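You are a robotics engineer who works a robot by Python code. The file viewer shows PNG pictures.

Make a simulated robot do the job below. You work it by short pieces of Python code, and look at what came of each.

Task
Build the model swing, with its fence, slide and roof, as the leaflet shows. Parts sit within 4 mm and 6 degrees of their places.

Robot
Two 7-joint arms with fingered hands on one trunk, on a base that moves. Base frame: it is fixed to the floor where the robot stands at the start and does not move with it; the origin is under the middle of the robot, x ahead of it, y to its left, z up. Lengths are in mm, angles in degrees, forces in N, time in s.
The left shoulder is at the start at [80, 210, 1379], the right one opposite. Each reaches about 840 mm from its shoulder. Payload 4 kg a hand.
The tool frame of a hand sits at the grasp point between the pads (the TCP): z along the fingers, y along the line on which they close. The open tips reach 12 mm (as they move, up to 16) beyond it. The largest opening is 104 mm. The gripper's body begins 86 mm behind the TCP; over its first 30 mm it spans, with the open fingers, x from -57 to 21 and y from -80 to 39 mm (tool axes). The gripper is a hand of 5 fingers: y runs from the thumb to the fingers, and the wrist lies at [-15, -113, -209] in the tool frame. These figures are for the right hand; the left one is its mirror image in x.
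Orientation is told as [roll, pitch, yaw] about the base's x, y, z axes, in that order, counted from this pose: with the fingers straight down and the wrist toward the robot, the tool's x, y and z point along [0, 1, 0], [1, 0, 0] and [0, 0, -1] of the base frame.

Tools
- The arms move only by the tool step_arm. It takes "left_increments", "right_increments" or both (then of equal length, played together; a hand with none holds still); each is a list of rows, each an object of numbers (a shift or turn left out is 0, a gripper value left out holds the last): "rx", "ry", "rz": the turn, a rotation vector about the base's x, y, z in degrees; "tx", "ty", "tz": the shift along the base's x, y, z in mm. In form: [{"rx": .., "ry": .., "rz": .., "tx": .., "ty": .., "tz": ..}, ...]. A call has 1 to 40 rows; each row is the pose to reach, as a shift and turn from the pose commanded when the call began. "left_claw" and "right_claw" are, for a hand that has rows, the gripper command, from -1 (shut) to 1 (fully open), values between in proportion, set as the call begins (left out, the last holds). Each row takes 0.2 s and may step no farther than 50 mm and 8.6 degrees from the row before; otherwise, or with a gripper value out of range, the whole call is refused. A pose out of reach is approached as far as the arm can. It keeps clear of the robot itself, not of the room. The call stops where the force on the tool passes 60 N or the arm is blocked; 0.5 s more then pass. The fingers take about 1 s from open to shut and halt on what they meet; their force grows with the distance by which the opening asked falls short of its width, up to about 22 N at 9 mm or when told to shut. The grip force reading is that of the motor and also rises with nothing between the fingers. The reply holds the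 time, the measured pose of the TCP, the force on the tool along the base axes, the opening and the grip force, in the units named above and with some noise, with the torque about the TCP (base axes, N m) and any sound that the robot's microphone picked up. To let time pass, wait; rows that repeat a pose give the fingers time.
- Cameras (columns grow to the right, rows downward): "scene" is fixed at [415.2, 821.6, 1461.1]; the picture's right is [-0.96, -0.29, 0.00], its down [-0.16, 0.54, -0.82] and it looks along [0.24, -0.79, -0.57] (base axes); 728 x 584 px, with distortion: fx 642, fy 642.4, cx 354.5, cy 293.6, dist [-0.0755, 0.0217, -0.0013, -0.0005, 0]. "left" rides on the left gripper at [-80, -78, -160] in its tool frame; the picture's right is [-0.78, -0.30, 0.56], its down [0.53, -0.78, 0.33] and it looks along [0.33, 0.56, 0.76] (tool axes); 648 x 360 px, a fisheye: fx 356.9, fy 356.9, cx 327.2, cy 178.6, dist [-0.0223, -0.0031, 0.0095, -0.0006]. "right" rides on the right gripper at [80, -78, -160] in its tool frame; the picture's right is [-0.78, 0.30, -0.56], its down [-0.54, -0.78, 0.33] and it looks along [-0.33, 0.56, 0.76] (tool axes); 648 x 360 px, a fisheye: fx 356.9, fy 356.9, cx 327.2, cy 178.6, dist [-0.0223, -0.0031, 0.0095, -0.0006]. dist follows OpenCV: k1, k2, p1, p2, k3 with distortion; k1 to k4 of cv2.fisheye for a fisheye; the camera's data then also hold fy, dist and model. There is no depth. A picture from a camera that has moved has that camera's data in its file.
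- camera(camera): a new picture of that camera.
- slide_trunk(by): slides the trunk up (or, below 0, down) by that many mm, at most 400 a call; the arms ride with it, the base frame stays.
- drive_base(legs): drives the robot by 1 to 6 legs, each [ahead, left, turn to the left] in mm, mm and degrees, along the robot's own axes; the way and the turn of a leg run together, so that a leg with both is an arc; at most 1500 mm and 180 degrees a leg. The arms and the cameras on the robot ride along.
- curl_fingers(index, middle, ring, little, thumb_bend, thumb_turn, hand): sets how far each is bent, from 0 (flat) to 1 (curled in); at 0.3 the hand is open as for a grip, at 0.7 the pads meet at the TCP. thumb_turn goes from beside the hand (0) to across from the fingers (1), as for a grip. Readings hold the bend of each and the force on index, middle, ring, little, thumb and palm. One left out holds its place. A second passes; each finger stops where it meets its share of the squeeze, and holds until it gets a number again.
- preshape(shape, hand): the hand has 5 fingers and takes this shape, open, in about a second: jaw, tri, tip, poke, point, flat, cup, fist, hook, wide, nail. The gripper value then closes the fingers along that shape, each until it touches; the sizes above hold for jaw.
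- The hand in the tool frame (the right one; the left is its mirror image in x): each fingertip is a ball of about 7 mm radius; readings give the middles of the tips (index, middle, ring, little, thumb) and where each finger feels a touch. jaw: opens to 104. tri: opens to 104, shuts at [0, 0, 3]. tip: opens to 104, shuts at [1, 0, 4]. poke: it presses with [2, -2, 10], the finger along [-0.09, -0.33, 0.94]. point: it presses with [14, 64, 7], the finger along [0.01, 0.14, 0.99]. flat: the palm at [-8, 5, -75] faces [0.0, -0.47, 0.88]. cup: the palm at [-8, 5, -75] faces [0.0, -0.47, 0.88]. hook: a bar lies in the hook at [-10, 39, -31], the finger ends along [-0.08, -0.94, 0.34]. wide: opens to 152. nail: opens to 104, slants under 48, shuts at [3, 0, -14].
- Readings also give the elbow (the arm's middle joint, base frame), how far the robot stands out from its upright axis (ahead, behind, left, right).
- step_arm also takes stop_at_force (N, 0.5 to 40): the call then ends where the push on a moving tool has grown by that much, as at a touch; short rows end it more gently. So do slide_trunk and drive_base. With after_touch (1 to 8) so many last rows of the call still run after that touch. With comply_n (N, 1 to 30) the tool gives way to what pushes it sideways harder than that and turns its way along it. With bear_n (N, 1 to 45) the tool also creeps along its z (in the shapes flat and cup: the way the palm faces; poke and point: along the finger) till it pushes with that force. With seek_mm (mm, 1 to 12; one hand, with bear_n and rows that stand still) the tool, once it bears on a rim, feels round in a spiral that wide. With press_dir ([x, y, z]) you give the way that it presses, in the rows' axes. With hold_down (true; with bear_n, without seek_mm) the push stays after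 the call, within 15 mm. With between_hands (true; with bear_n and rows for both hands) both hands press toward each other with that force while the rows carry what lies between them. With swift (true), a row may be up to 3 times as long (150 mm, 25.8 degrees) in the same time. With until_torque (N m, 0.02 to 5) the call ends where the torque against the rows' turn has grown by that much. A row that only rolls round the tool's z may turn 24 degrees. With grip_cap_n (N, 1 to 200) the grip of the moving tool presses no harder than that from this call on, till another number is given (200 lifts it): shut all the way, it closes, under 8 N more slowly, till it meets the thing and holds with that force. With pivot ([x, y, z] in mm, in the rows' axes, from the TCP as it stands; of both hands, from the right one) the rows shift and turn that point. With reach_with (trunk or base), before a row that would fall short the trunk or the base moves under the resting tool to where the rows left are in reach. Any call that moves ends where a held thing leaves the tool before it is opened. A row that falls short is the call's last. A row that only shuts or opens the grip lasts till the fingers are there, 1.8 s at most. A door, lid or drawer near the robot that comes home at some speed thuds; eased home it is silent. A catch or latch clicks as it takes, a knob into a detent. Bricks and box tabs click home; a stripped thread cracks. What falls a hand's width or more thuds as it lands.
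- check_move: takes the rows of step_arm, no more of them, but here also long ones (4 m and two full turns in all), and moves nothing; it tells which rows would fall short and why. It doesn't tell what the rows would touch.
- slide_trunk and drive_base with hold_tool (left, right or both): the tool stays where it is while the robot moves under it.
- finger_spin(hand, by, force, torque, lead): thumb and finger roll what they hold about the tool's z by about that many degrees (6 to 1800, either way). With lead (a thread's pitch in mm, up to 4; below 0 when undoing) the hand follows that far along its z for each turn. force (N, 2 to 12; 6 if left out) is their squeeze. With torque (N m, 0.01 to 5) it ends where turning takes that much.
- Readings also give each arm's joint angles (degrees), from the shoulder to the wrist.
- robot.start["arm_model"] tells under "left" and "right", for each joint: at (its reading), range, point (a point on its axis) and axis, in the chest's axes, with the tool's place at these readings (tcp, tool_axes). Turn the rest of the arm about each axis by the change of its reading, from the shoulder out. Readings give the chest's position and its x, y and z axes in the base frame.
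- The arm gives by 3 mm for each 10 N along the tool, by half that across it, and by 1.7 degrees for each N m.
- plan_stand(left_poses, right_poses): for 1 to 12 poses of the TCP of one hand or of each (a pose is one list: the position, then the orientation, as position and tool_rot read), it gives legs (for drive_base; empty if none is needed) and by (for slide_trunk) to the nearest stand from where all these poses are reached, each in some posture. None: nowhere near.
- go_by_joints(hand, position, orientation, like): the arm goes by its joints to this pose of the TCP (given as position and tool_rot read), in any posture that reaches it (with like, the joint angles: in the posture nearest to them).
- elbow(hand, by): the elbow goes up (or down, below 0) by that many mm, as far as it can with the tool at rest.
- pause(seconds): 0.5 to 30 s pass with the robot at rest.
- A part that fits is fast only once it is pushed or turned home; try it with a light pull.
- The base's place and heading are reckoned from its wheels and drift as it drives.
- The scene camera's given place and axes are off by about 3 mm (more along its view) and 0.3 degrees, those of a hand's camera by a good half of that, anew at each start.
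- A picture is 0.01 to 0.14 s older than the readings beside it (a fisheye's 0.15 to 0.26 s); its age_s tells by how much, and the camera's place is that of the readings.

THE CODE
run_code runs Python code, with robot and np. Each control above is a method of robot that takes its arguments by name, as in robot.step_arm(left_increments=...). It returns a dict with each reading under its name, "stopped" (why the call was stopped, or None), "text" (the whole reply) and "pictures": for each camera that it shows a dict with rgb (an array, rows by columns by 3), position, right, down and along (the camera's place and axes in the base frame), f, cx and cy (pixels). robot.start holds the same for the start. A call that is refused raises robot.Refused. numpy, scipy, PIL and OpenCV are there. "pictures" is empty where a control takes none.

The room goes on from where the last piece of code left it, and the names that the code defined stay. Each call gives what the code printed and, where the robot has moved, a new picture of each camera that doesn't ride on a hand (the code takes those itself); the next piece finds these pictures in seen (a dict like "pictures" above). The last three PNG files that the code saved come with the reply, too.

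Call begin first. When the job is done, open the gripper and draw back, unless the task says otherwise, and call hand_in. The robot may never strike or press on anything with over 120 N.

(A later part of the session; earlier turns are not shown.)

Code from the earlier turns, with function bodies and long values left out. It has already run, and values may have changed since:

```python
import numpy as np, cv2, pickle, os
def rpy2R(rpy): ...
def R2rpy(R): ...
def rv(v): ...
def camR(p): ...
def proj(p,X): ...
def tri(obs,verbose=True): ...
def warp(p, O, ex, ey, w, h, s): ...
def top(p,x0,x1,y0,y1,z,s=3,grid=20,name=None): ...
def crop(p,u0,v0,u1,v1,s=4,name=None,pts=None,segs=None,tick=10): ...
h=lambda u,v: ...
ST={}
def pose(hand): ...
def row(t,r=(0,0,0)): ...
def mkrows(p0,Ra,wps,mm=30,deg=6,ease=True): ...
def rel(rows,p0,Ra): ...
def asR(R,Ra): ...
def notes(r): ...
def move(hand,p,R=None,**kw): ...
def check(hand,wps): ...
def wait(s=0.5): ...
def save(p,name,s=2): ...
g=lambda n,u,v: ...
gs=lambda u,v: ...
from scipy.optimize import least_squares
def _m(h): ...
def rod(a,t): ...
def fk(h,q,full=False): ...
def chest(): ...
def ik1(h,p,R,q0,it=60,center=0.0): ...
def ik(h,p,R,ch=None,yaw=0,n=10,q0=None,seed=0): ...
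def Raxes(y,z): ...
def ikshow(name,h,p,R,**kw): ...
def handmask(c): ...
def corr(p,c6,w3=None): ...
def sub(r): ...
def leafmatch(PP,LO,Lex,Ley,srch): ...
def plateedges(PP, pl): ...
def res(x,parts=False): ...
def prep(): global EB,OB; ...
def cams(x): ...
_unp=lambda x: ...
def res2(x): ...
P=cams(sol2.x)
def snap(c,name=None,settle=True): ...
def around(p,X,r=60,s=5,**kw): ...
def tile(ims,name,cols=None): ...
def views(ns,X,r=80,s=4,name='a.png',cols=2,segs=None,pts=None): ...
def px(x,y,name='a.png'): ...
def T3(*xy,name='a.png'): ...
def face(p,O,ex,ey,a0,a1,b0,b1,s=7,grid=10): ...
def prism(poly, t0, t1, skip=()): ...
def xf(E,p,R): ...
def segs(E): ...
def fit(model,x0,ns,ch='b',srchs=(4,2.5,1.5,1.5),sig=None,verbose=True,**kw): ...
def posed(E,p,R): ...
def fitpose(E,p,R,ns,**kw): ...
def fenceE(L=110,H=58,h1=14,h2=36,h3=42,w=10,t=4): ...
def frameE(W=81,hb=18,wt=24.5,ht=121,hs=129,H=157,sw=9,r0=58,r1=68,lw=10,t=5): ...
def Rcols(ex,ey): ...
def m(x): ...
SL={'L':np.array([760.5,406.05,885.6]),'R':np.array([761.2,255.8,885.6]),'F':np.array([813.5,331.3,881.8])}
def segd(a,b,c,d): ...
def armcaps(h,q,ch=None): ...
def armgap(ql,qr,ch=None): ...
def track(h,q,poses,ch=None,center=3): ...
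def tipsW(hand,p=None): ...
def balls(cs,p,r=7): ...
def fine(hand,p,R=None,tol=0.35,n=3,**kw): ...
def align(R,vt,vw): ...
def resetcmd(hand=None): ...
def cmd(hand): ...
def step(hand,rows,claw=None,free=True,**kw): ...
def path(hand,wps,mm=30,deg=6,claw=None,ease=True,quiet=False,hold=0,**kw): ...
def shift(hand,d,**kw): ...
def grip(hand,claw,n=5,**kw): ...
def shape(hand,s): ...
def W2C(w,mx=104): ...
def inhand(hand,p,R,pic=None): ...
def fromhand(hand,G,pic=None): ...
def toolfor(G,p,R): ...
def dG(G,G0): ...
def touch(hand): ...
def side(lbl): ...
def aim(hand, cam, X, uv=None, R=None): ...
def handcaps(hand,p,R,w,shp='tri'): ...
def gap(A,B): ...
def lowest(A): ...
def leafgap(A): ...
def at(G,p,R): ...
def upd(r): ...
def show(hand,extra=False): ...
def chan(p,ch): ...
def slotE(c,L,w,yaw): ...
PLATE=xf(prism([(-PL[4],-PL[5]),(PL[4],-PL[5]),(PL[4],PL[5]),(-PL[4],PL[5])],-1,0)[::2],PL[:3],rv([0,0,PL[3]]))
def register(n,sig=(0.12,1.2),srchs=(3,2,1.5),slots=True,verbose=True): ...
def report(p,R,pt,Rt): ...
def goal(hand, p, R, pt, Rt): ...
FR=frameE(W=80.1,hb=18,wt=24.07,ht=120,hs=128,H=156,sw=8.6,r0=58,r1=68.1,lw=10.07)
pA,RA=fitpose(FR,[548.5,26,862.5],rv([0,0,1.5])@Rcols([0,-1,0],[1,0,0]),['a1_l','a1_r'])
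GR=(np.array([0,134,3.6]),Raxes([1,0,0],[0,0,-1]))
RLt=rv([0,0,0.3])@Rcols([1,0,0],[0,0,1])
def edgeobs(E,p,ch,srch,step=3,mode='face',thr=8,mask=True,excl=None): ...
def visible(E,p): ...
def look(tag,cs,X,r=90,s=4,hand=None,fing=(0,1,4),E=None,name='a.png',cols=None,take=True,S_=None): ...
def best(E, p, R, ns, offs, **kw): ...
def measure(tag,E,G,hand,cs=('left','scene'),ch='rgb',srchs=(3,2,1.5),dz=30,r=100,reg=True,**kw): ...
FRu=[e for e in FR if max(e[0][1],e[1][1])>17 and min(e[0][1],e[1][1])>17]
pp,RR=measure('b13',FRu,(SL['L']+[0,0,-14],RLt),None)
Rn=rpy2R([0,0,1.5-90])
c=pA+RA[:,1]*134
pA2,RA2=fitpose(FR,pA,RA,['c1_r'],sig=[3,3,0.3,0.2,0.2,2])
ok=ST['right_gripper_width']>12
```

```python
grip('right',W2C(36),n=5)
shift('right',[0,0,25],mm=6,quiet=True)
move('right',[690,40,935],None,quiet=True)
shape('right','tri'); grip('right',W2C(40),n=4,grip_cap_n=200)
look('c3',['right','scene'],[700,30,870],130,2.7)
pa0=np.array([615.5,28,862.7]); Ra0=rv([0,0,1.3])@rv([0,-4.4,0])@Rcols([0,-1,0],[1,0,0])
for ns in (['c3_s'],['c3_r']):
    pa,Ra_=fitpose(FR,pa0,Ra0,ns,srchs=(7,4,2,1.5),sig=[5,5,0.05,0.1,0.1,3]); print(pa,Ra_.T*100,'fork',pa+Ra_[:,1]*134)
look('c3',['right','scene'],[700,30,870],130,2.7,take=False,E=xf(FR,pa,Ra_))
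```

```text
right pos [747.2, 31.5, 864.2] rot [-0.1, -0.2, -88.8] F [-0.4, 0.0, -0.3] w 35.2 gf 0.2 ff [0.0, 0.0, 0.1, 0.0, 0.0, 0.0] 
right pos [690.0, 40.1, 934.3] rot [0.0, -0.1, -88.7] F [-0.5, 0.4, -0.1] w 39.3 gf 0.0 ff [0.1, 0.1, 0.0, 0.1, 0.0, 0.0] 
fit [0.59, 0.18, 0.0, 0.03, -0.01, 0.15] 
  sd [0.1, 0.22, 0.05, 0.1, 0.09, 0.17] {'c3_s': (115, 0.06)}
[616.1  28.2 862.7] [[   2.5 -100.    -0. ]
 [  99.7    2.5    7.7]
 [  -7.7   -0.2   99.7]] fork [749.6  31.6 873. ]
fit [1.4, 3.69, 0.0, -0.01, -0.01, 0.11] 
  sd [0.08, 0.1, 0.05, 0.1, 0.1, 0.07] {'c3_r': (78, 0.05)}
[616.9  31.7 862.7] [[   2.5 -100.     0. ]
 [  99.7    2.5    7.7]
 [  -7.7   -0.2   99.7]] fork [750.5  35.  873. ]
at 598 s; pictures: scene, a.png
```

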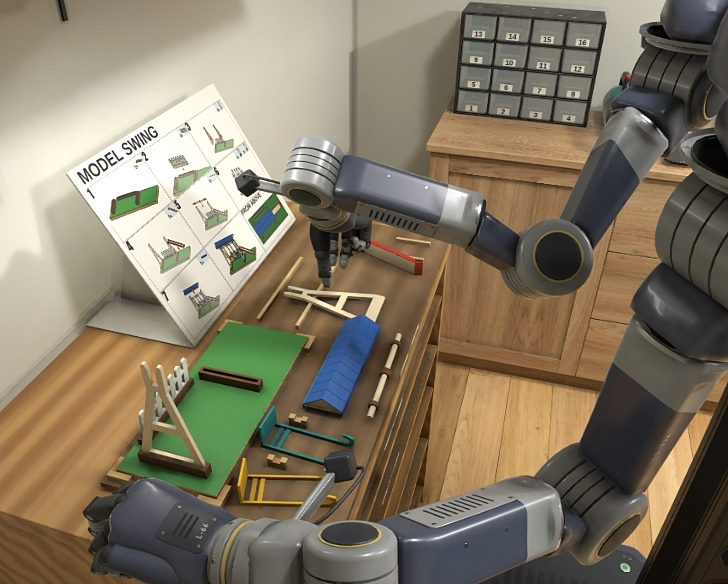

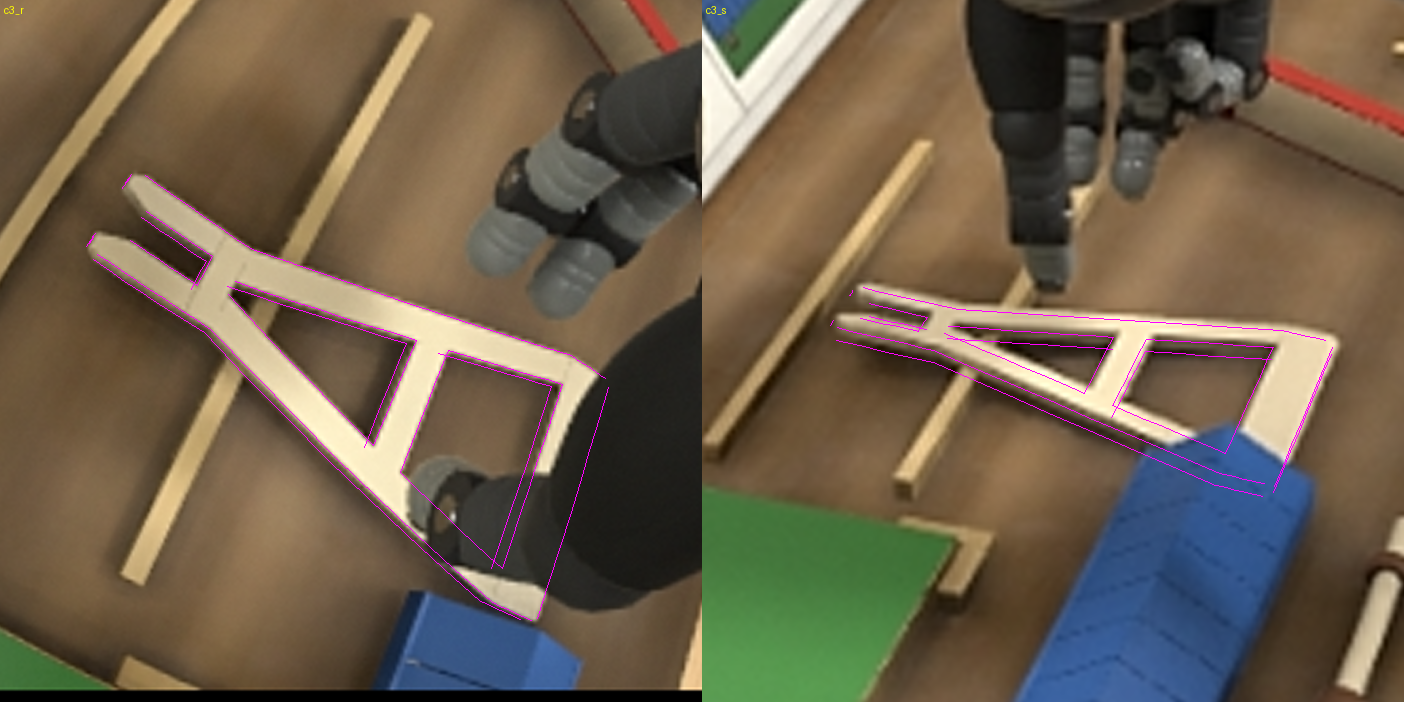

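```python
pa=pa+[-0.4,-2.3,0]
pr,Rr_=at(GR,pa,Ra_); print(pr,R2rpy(Rr_),leafgap(handcaps('right',pr,Rr_,40)))
move('right',pr+[0,0,20],Rr_,quiet=True)
move('right',pr+[0,0,-0.3],Rr_,mm=3,stop_at_force=3); print(tipsW('right')[[0,1,4]])
if abs(pose('right')[0][2]-pr[2]+0.3)>1.2: move('right',pr+[0,0,-0.3],Rr_,hold=1); print(tipsW('right')[[0,1,4]])
grip('right',-1,n=8,grip_cap_n=7); grip('right',-1,n=3,grip_cap_n=13)
GA=inhand('right',pa,Ra_)
look('c4',['right','scene'],pr+[-40,0,0],110,3.2,name='b.png')
shift('right',[0,-6,45],mm=6)
look('c5',['right','scene'],pr+[-40,0,45],110,3.2)
```

```text
[749.8  32.7 876.6] [  4.4  -0.  -88.6] (np.float64(87.7), 'ix0')
right pos [750.5, 32.0, 875.7] rot [4.5, -0.1, -88.3] F [0.9, -0.1, -0.2] w 39.3 gf 0.0 ff [0.0, 0.1, 0.0, 0.0, 0.0, 0.1] 
   err [ 0.7 -0.7 -0.6] 0.3 deg
[[760.3   5.4 872.1]
 [742.    4.1 870.6]
 [749.2  60.3 873.4]]
right pos [750.3, 32.0, 875.7] rot [4.5, -0.1, -88.3] F [-0.2, 0.4, -0.1] w 18.8 gf 7.4 ff [3.0, 3.3, 0.1, 0.0, 6.3, 0.0] 
   touch [[7.5, 10.7, 4.0], [-9.5, 10.6, 4.5], None, None, [0.7, -12.2, 3.3]] tips [[7.9, 16.1, 4.3], [-9.3, 16.3, 3.9], [-0.1, -18.9, 3.0]]
right pos [750.3, 32.0, 875.7] rot [4.5, -0.1, -88.3] F [-0.8, 0.3, 0.1] w 18.6 gf 12.6 ff [6.4, 6.3, 0.0, 0.0, 12.8, 0.0] 
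   touch [[9.0, 11.0, 3.7], [-8.5, 11.4, 3.9], None, None, [0.5, -13.2, 3.0]] tips [[8.7, 15.9, 4.0], [-9.4, 14.8, 3.7], [0.1, -18.0, 2.2]]
right pos [749.0, 27.2, 921.2] rot [4.5, -0.1, -88.3] F [-0.2, -0.4, -0.7] w 18.5 gf 13.0 ff [6.4, 6.3, 0.1, 0.0, 12.7, 0.1] 
   touch [[9.1, 10.9, 4.1], [-9.1, 11.2, 4.7], None, None, [0.1, -12.6, 3.2]] tips [[8.7, 15.9, 4.0], [-9.4, 14.8, 3.7], [0.1, -18.0, 2.2]]
   err [-1.   0.7  0.1] 0.2 deg
at 609 s; pictures: scene, b.png, a.png
```

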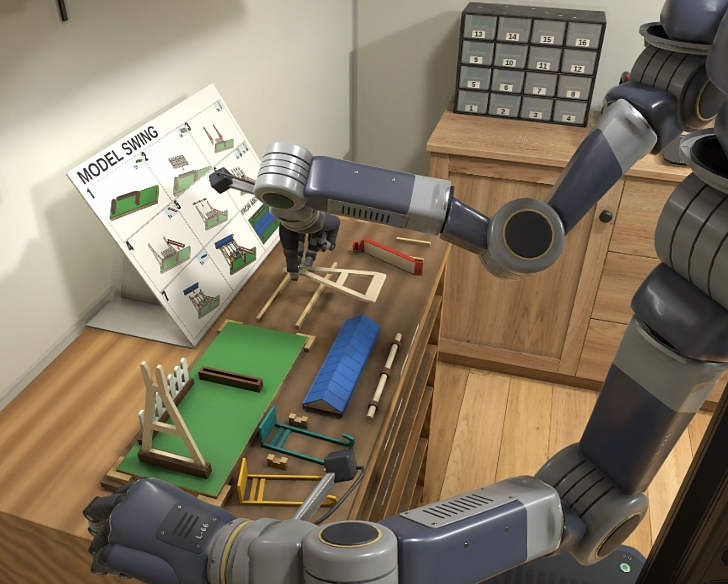

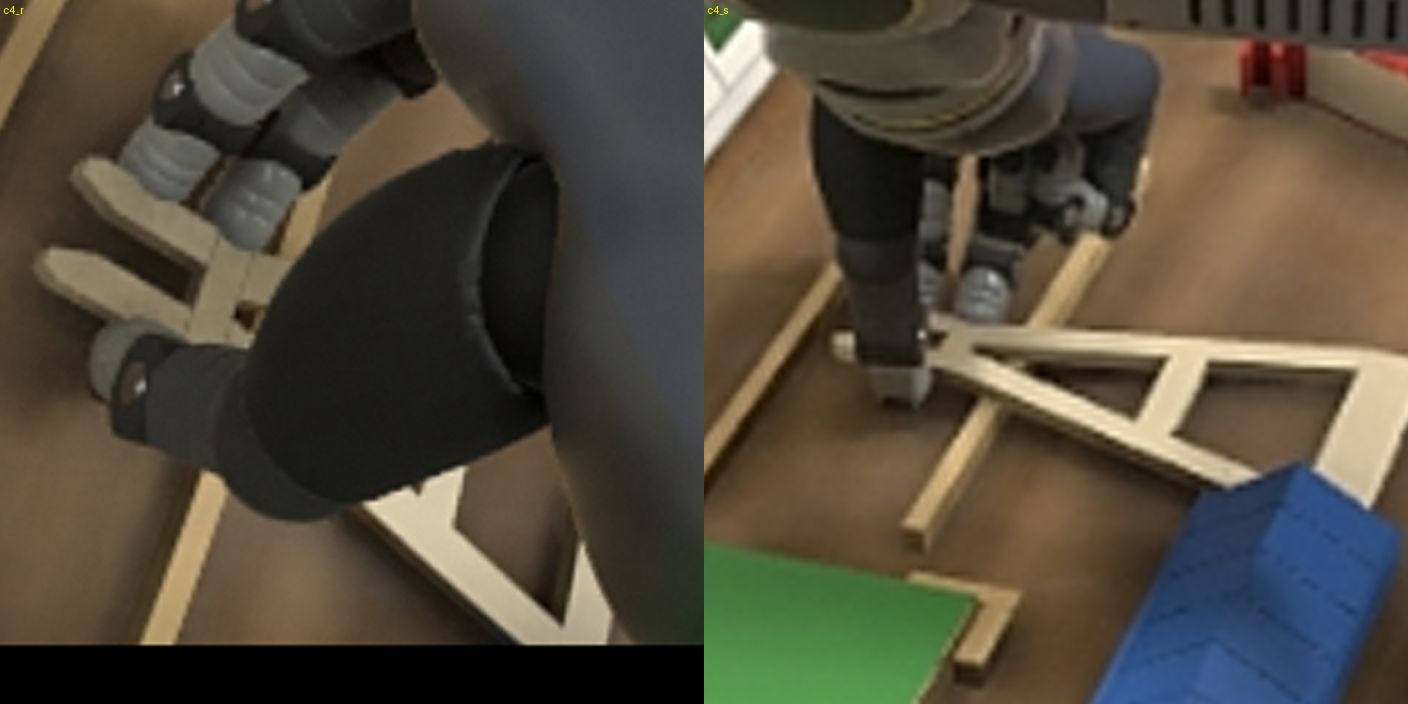

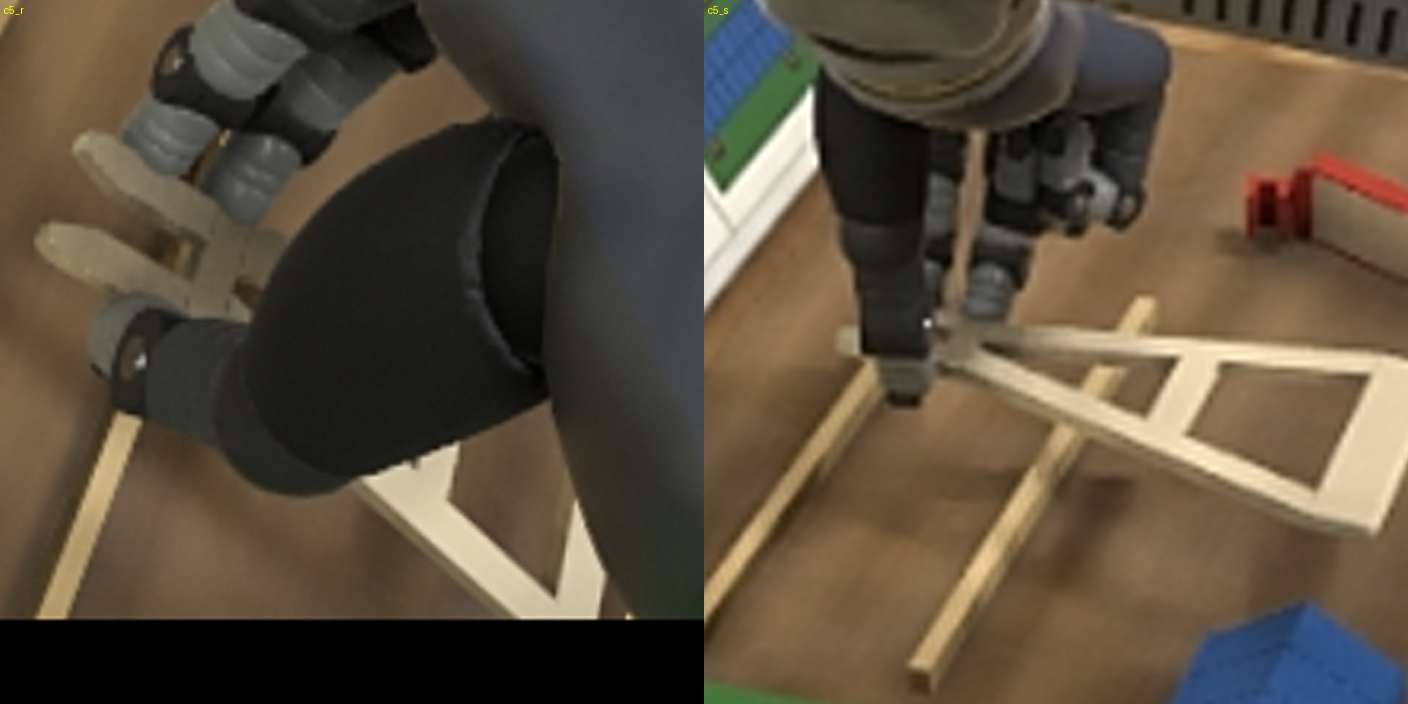

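```python
lib18=r'''
A_=lambda *v:np.array(v,float)
def framecaps(y,x=760.8,z=871.6):
    C=[]
    for s_ in(-1,1): C+=[(A_(x+s_*35,y,z+18),A_(x+s_*7,y,z+120),5,'leg%d'%y),(A_(x+s_*8.2,y,z+120),A_(x+s_*8.2,y,z+153),4.2,'prong%d'%y)]
    return C+[(A_(x-22,y,z+63),A_(x+22,y,z+63),5,'rung%d'%y)]
OBST={'sock':[(A_(722,y,878.5),A_(799,y,878.5),8.5,'sock') for y in(406,255.8)],
 'fence':[(A_(813,278,z),A_(813,385,z),4,'fence') for z in(885,902,918)],
 'frameL':framecaps(406),
 'roof':[(A_(631,85,868),A_(631,250,868),20,'roof')],
 'swings':[(A_(685,300,885),A_(685,425,885),10,'seats')]}
def obst(*skip): return [c for k,v in OBST.items() if k not in skip for c in v]
def clear(hand,p,R,w=20,shp='tri',skip=()):
    C=handcaps(hand,np.array(p,float),asR(R,None),w,shp); return gap(C,obst(*skip)),lowest(C)
def pathclear(hand,wps,w=20,shp='tri',skip=(),other=True):
    p0,Ra=cmd(hand); W=[]; Rl=Ra
    for p,R in wps: Rl=asR(R,Rl); W.append((np.array(p,float),Rl))
    oh='left' if hand=='right' else 'right'; O=obst(*skip)+(handcaps(oh,*pose(oh),50)+[(a,b,r,'arm') for a,b,r in armcaps(oh,ST[oh+'_joint angles'])[:2]] if other else [])
    g=[];lo=[]
    for p,R in mkrows(p0,Ra,W,25,10,False):
        C=handcaps(hand,p,R,w,shp); g.append(gap(C,O)+(p.round().tolist(),)); lo.append(lowest(C))
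    print('least gap',min(g),'lowest',min(lo))
'''
open('lib18.py','w').write(lib18); exec(lib18)
pr,Rr_=toolfor(GA,SL['R']+[0,0,25],RLt)
for cam in ([510,320,1020],[520,300,1050],[490,300,1010]):
    for uv in ((480,150),(540,170)):
        pl_,Rl_=aim('left',np.array(cam,float),[761,256,930],uv=uv,R=[0,-35,0]); o=ik('left',pl_,Rl_,n=2)
        print(cam,uv,pl_,R2rpy(Rl_),clear('left',pl_,Rl_),gap(handcaps('left',pl_,Rl_,20),handcaps('right',pr+[0,0,-40],Rr_,40)),o[0][:2] if o else None)
```

```text
[510, 320, 1020] (480, 150) [686.8 368.6 953.1] [ -6.3 -43.9  -4.4] ((np.float64(36.3), 'th0', 'seats'), (np.float64(930.5), 'th0')) (np.float64(96.9), 'ix1', 'th0') (np.float64(36.133070798145056), array([ 19.2,  -5.8,   3.5, 110.9,  55.5, -39.9, -48.8]))
[510, 320, 1020] (540, 170) [686.1 390.8 974.5] [ -6.9 -51.    3.4] ((np.float64(38.2), 'md0', 'leg406'), (np.float64(950.6), 'th0')) (np.float64(117.1), 'ix1', 'th0') (np.float64(34.816257160620225), array([ 18.5,  -9.3,   3.7, 112.2,  60.9, -28.3, -53.6]))
[520, 300, 1050] (480, 150) [684.8 362.4 966.2] [ -3.4 -37.2  -2.8] ((np.float64(44.7), 'md1', 'leg406'), (np.float64(944.9), 'th0')) (np.float64(88.2), 'ix1', 'th0') (np.float64(30.18003579586245), array([ 16.9,  -3. ,   0.3, 116.8,  31.8, -45.5, -27.3]))
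[520, 300, 1050] (540, 170) [685.9 383.4 989.8] [ -1.6 -44.7   2.6] ((np.float64(39.6), 'md1', 'prong406'), (np.float64(967.0), 'th0')) (np.float64(108.6), 'ix1', 'th0') (np.float64(28.371485790830477), array([ 17.3,  -6.5,  -0.8, 118.6,  28. , -33.9, -25.1]))
[490, 300, 1010] (480, 150) [665.9 363.8 954.6] [ -4.  -47.1  -1.6] ((np.float64(43.7), 'th0', 'seats'), (np.float64(931.4), 'th0')) (np.float64(101.0), 'ix1', 'th0') (np.float64(32.1168728695541), array([ 18.2, -13.8,   1.4, 114.9,  56.7, -29.6, -52.6]))
[490, 300, 1010] (540, 170) [662.4 385.2 976.7] [ -4.8 -54.4   6.1] ((np.float64(63.3), 'th0', 'seats'), (np.float64(952.3), 'th0')) (np.float64(120.6), 'ix0', 'th0') (np.float64(31.4149237366111), array([-32.1, -23.6,  36.7, 115.6,  -2.2,  -4.8,  18.7]))
at 609 s; pictures: none, as the robot has not moved
```

```python
pl_,Rl_=aim('left',np.array([490,300,1010.]),[761,256,930],uv=(480,150),R=[0,-35,0])
wL=[([655,540,965],None),(pl_+[-10,0,5],Rl_)]; pathclear('left',wL)
path('left',wL,quiet=True)
wR=[([740,20,980],None),([730,0,1040],[30,0,-40]),([735,60,1070],[90,0,0]),(pr+[0,-60,20],Rr_),(pr,Rr_)]
pathclear('right',wR,24); r=check('right',wR)
if 'every row is in reach' in r['text']:
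    path('right',wR,mm=20,deg=5); show('right',True)
    look('c6',['left','scene'],fromhand('right',GA)[0]+[0,0,40],110,3.6,E=xf(FR,*fromhand('right',GA)))
```

```text
least gap (np.float64(53.1), 'th0', 'seats', [656.0, 364.0, 960.0]) lowest (np.float64(935.3), 'th0')
least gap (np.float64(96.5), 'lt2', 'fence', [762.0, 253.0, 1045.0]) lowest (np.float64(929.1), 'md0')
every row is in reach
right fingertips at the last pose, as now bent (base frame): [[777.0, 257.0, 1055.0], [777.0, 257.0, 1037.0], [759.0, 187.0, 1020.0], [757.0, 183.0, 1009.0], [744.0, 256.0, 1046.0]]
right pos [760.8, 253.7, 1044.8] rot [90.1, 0.0, 0.4] F [0.1, -0.9, -0.4] w 17.5 gf 12.7 ff [6.5, 5.4, 0.1, 0.0, 11.6, 0.0] 
   touch [[9.1, 10.2, 3.4], [-9.0, 10.1, 3.7], None, None, [2.0, -13.0, 3.2]] tips [[7.9, 16.3, 3.1], [-9.4, 14.8, 3.7], [1.8, -17.9, 2.9]]
   err [-1.1  0.6 -0.2] 0.3 deg
right pos [760.8, 253.7, 1044.8] rot [90.1, 0.0, 0.4] F [0.1, -0.9, -0.4] w 17.5 gf 12.7 ff [6.5, 5.4, 0.1, 0.0, 11.6, 0.0] 
   touch [[9.1, 10.2, 3.4], [-9.0, 10.1, 3.7], None, None, [2.0, -13.0, 3.2]] tips [[7.9, 16.3, 3.1], [-9.4, 14.8, 3.7], [1.8, -17.9, 2.9]]
   q [-58.8, 54.7, 84.3, 72.5, 37.9, -67.0, -6.1] elbow [360.4, 129.2, 1047.6] chest [172.2, 120.5, 1223.9]
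at 626 s; pictures: scene, a.png
```

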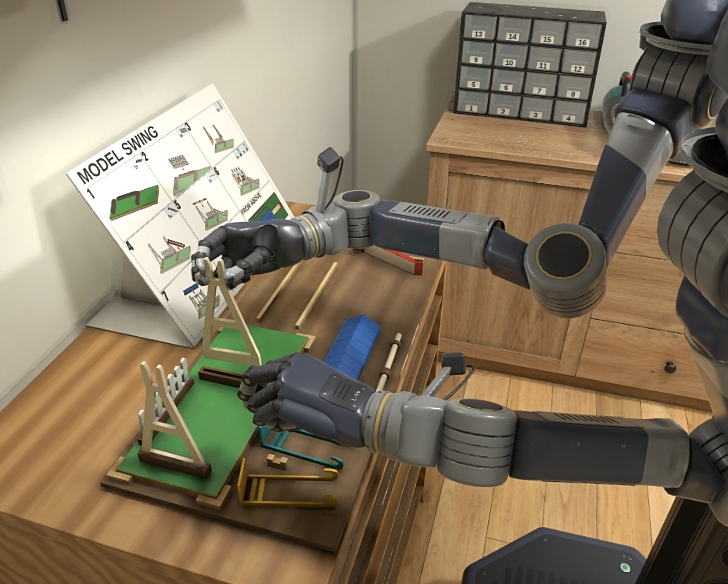

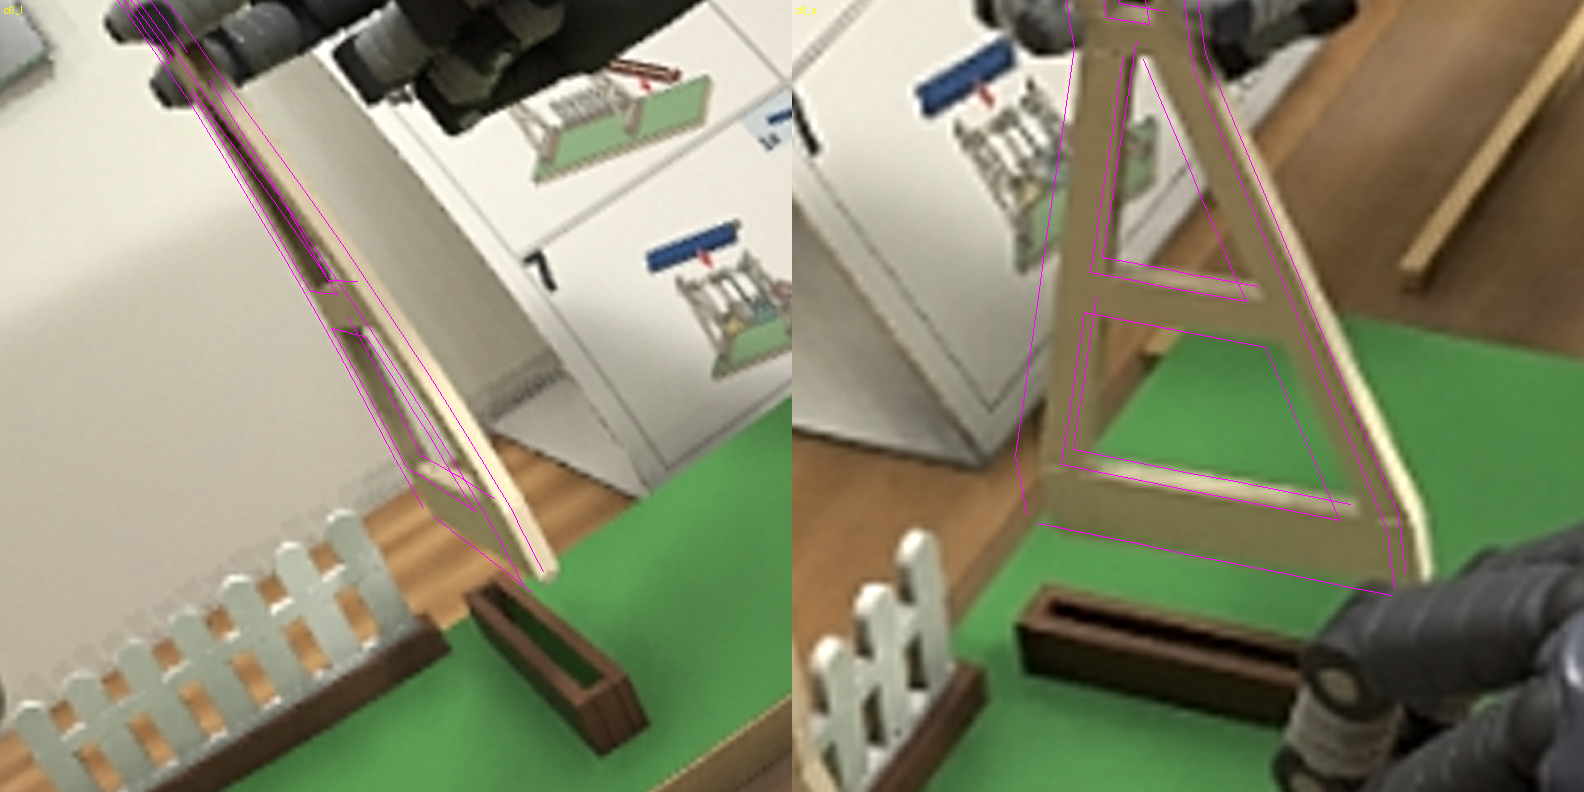

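```python
lib19=r'''
def boxE(c,L,w,hgt,yaw):
    E=prism([(-L/2,-w/2),(L/2,-w/2),(L/2,w/2),(-L/2,w/2)],-hgt,0)[::2]; return xf(E,np.array(c),rv([0,0,yaw]))
SOCK=boxE(SL['L'],88.6,13.45,14,0.3)+boxE(SL['R'],88.6,13.45,14,0.3)+boxE(SL['F'],118.7,12.45,10,90.3)
OPEN=slotE(SL['R'],80.6,5.45,0.3)
def register(n,sig=(0.12,1.2),srchs=(3,2,1.5),verbose=True):
    p0=P[n].get('orig',P[n]); x=np.zeros(6); sg=np.array([sig[0]]*3+[sig[1]]*3)
    if p0['cam']=='scene': sg=sg*0.4
    for srch in srchs:
        p=corr(p0,x); X=[];U=[];N=[]
        for E,ch,thr in [(OPEN,'r',14),(PLATE,'green',25),(SOCK,'rgb',8)]:
            for k,f,u,nn in edgeobs(E,p,ch,srch,step=4,mode='all',thr=thr): X.append(E[k][0]+(E[k][1]-E[k][0])*f); U.append(u); N.append(nn)
        if len(X)<8: print(n,'not registered'); return
        X,U,N=map(np.array,(X,U,N)); f=lambda x:((proj(corr(p0,x),X)-U)*N).sum(1)
        s=least_squares(lambda x:np.r_[f(x)*0.5,x/sg*0.15],x,loss='cauchy',f_scale=max(0.2,srch/8)); x=s.x
    q=corr(p0,x); q['orig']=p0; P[n]=q; c=np.array([775,330,890.]); d=(c-q['position'])@camR(q).T@camR(p0)+p0['position']-c
    q['shift']=d
    if verbose: print(n,'registered: n',len(X),'med %.2f'%np.median(abs(f(x))),'model seen shifted by',d.round(1))
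'''
open('lib19.py','w').write(lib19); exec(lib19)
for n in ['c6_l','c6_s']: register(n)
pp,RR=best(FR,*fromhand('right',GA),['c6_l','c6_s'],[(-6,-2,0,0,2,0),(-6,-2,1,-1,2,2),(-5,0,0,0,2,3)])
report(pp,RR,SL['R']+[0,0,25],RLt)
GA=inhand('right',pp,RR)
move('right',*toolfor(GA,SL['R']+[0,0,4],RLt),mm=5,deg=1)
pp,RR=measure('c7',FR,GA,'right'); report(pp,RR,SL['R']+[0,0,4],RLt); dG(inhand('right',pp,RR),GA)
```

```text
c6_l registered: n 262 med 0.22 model seen shifted by [-2.1 -1.4  1.1]
c6_s registered: n 281 med 0.23 model seen shifted by [-0.9  1.1  1.1]
  start (-6, -2, 0, 0, 2, 0) score 343 shift [-6.4  0.5  0.3] turn [0.6 2.7 0.3]
  start (-6, -2, 1, -1, 2, 2) score 342 shift [-4.9 -0.7 -0.5] turn [-0.2  1.8  2.5]
  start (-5, 0, 0, 0, 2, 3) score 453 shift [-6.4  0.6  0.9] turn [-0.4  2.   0.9]
part minus target: shift [-7.95, 1.18, 0.85] turn [-0.37, 2.28, 1.08]
right pos [763.5, 251.7, 1023.0] rot [90.6, -2.2, -0.5] F [0.4, 0.2, -0.2] w 17.1 gf 13.3 ff [6.2, 6.5, 0.1, 0.0, 12.9, 0.1] 
   touch [[8.5, 10.7, 3.5], [-9.0, 10.9, 3.9], None, None, [1.0, -12.7, 2.7]] tips [[8.4, 16.1, 3.7], [-9.4, 14.8, 3.7], [0.7, -18.1, 3.0]]
   err [-0.1  0.1 -0.3] 0.2 deg
c7_l registered: n 216 med 0.39 model seen shifted by [-3.8 -0.9  2.2]
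c7_s registered: n 269 med 0.30 model seen shifted by [-0.6  0.7  0.5]
fit [4.08, 0.87, 0.24, 0.37, -1.68, 0.3] 
  sd [0.1, 0.06, 0.08, 0.04, 0.06, 0.07] {'c7_l': (281, 0.23), 'c7_s': (327, 0.13)}
part minus target: shift [3.72, 1.29, 0.02] turn [0.49, -1.61, 0.49]
in-hand change: shift [0.1 4.1 0.9] turn (tool axes) [ 0.3  0.4 -1.7]
at 628 s; pictures: scene, a.png
```

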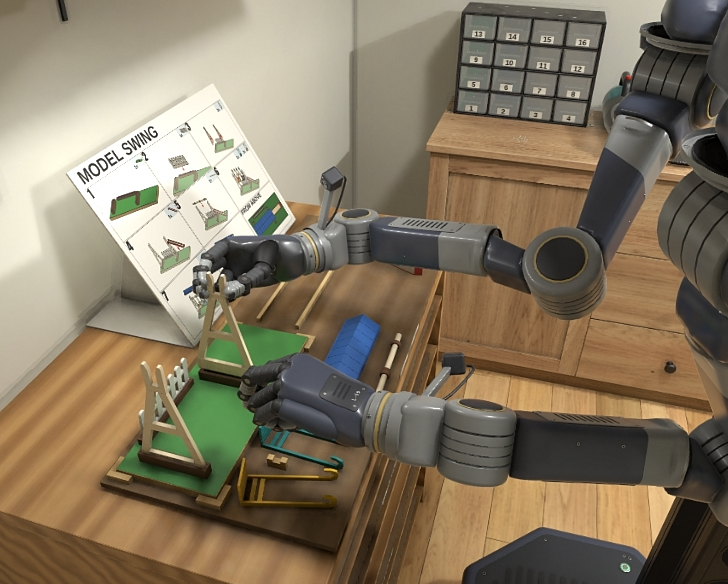

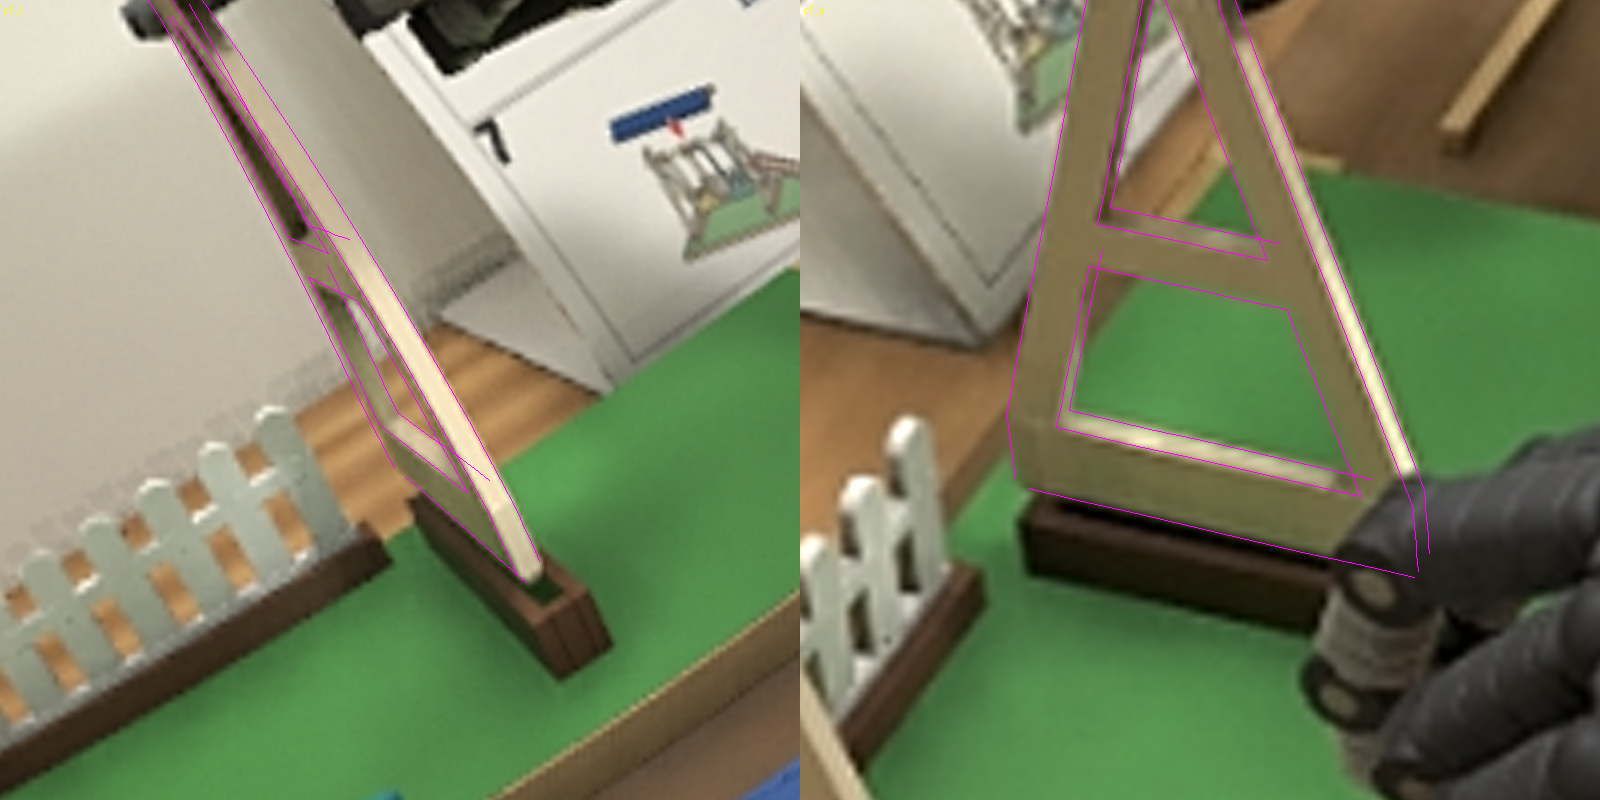

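```python
lib19=lib19.replace("if p0['cam']=='scene': sg=sg*0.4","sg[5]=0.15\n    if p0['cam']=='scene': sg=np.array([0.05,0.05,0.02,0.05,0.05,0.02])").replace("q['shift']=d","q['shift']=d; q['x6']=x")
lib19+=r'''
def reuse(n,m):
    p0=P[n].get('orig',P[n]); q=dict(p0)
    for k in('position','right','down','along'): q[k]=P[m][k]
    q['orig']=p0; P[n]=q
def measure(tag,E,G,hand,cs=('left','scene'),ch='rgb',srchs=(3,2,1.5),dz=30,r=100,reg=True,ref={},**kw):
    wait(0.5); ns=[]
    for c in cs:
        snap(c,tag+'_'+c[0],False); ns.append(tag+'_'+c[0])
        if c in ref: reuse(ns[-1],ref[c])
        elif reg: register(ns[-1],**kw)
    p,R=fitpose(E,*(fromhand(hand,G) if hand else G),ns,ch=ch,srchs=srchs)
    look(tag,cs,p+[0,0,dz],r,(400 if len(cs)<3 else 310)/r,cols=len(cs),E=xf(E,p,R),take=False); return p,R
'''
open('lib19.py','w').write(lib19); exec(lib19)
for n in ['c6_l','c6_s','b13_s','h8_s']: register(n)
REF={'left':'c6_l','scene':'c6_s'}
reuse('c7_l','c6_l'); reuse('c7_s','c6_s')
pp,RR=fitpose(FR,pp,RR,['c7_l','c7_s'],ch='rgb',srchs=(3,2,1.5)); report(pp,RR,SL['R']+[0,0,4],RLt)
GA=inhand('right',pp,RR)
move('right',*toolfor(GA,SL['R']+[0,0,3],RLt),mm=2,deg=0.6)
pp,RR=measure('c8',FR,GA,'right',ref=REF); report(pp,RR,SL['R']+[0,0,3],RLt); dG(inhand('right',pp,RR),GA)
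look('c6',['left','scene'],SL['R'],110,3.6,E=SOCK+OPEN+PLATE,take=False,name='b.png')
```

```text
c6_l registered: n 262 med 0.22 model seen shifted by [-2.1 -1.4  1.1]
c6_s registered: n 283 med 0.26 model seen shifted by [-0.2  0.  -0.1]
b13_s registered: n 348 med 0.21 model seen shifted by [-0.1 -0.  -0. ]
h8_s registered: n 355 med 0.20 model seen shifted by [-0.1 -0.  -0. ]
fit [-0.15, 0.22, 0.05, 0.16, 0.03, 0.17] 
  sd [0.1, 0.06, 0.08, 0.04, 0.06, 0.07] {'c7_l': (278, 0.21), 'c7_s': (324, 0.14)}
part minus target: shift [3.57, 1.51, 0.07] turn [0.65, -1.58, 0.66]
right pos [763.3, 251.8, 1021.8] rot [90.1, -0.6, -1.1] F [0.1, 0.9, -0.2] w 17.1 gf 12.7 ff [6.3, 6.6, 0.0, 0.1, 12.9, 0.1] 
   touch [[9.0, 10.9, 4.3], [-8.9, 11.6, 3.6], None, None, [0.8, -13.3, 2.3]] tips [[8.4, 16.1, 3.7], [-9.4, 14.8, 3.7], [0.7, -18.1, 3.0]]
   err [-0.2  0.1 -0.3] 0.2 deg
fit [3.31, -0.94, -0.73, -0.27, -1.62, 0.29] 
  sd [0.1, 0.07, 0.08, 0.04, 0.07, 0.08] {'c8_l': (299, 0.27), 'c8_s': (326, 0.13)}
part minus target: shift [3.1, -0.34, -0.89] turn [-0.1, -1.59, 0.34]
in-hand change: shift [-0.8  3.3 -0.9] turn (tool axes) [ 0.3 -0.2 -1.6]
at 630 s; pictures: scene, a.png, b.png
```

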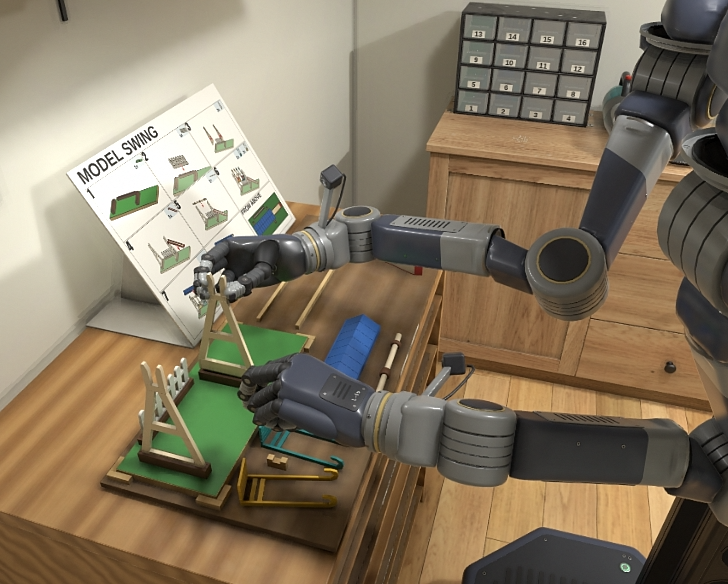

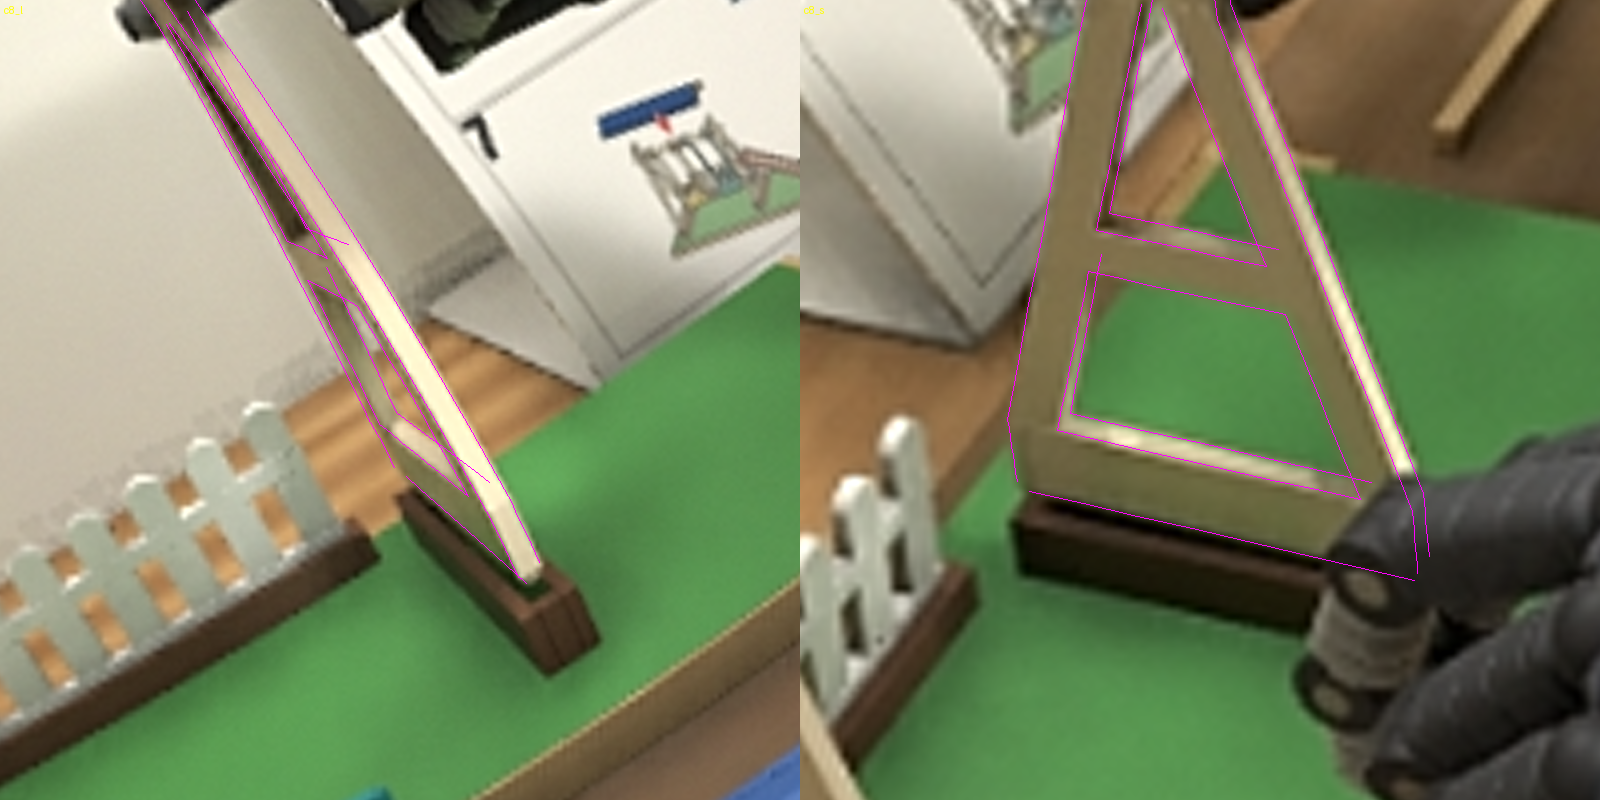

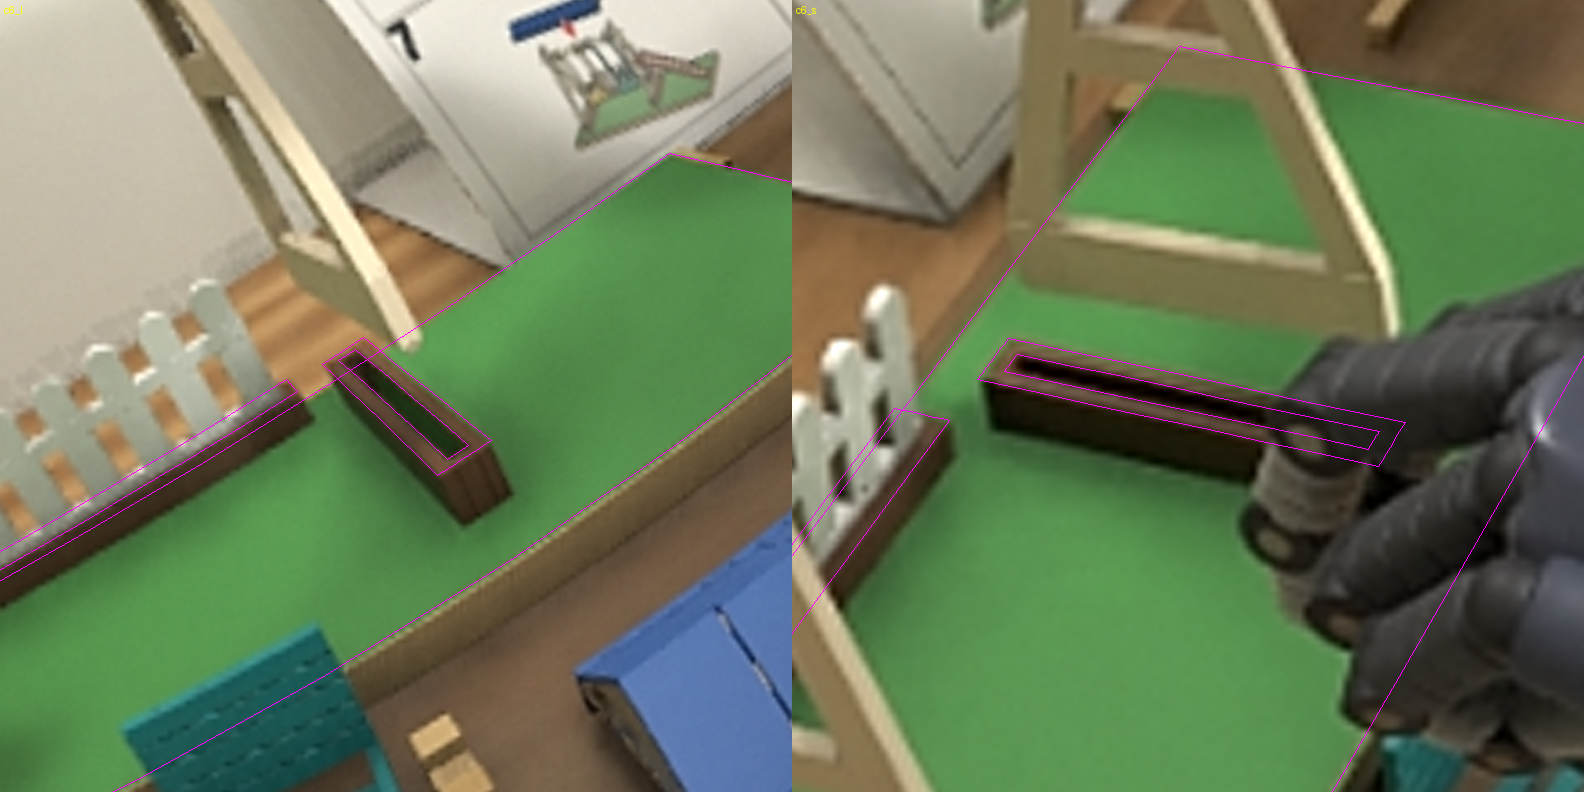

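```python
GA=inhand('right',pp,RR)
shift('right',[-3.0,0.3,1.0],mm=1)
pp,RR=measure('c9',FR,GA,'right',ref=REF); report(pp,RR,SL['R']+[0,0,3],RLt); dG(inhand('right',pp,RR),GA)
```

```text
right pos [760.6, 252.3, 1023.7] rot [90.1, -0.7, -1.1] F [0.3, -0.7, 0.5] w 17.7 gf 12.9 ff [6.1, 6.5, 0.0, 0.0, 12.7, 0.0] 
   touch [[9.6, 10.9, 4.2], [-9.2, 11.1, 4.1], None, None, [0.1, -13.3, 4.1]] tips [[8.7, 14.6, 4.3], [-9.4, 14.8, 3.7], [-0.9, -18.4, 2.7]]
   err [0.2 0.3 0.7] 0.2 deg
fit [0.32, 0.97, -0.25, 0.47, -0.17, 0.05] 
  sd [0.09, 0.06, 0.08, 0.04, 0.06, 0.07] {'c9_l': (269, 0.2), 'c9_s': (330, 0.13)}
part minus target: shift [0.72, 0.93, 0.46] turn [0.37, -1.76, 0.38]
in-hand change: shift [-0.3  0.3  1. ] turn (tool axes) [ 0.   0.5 -0.2]
at 632 s; pictures: scene, a.png
```

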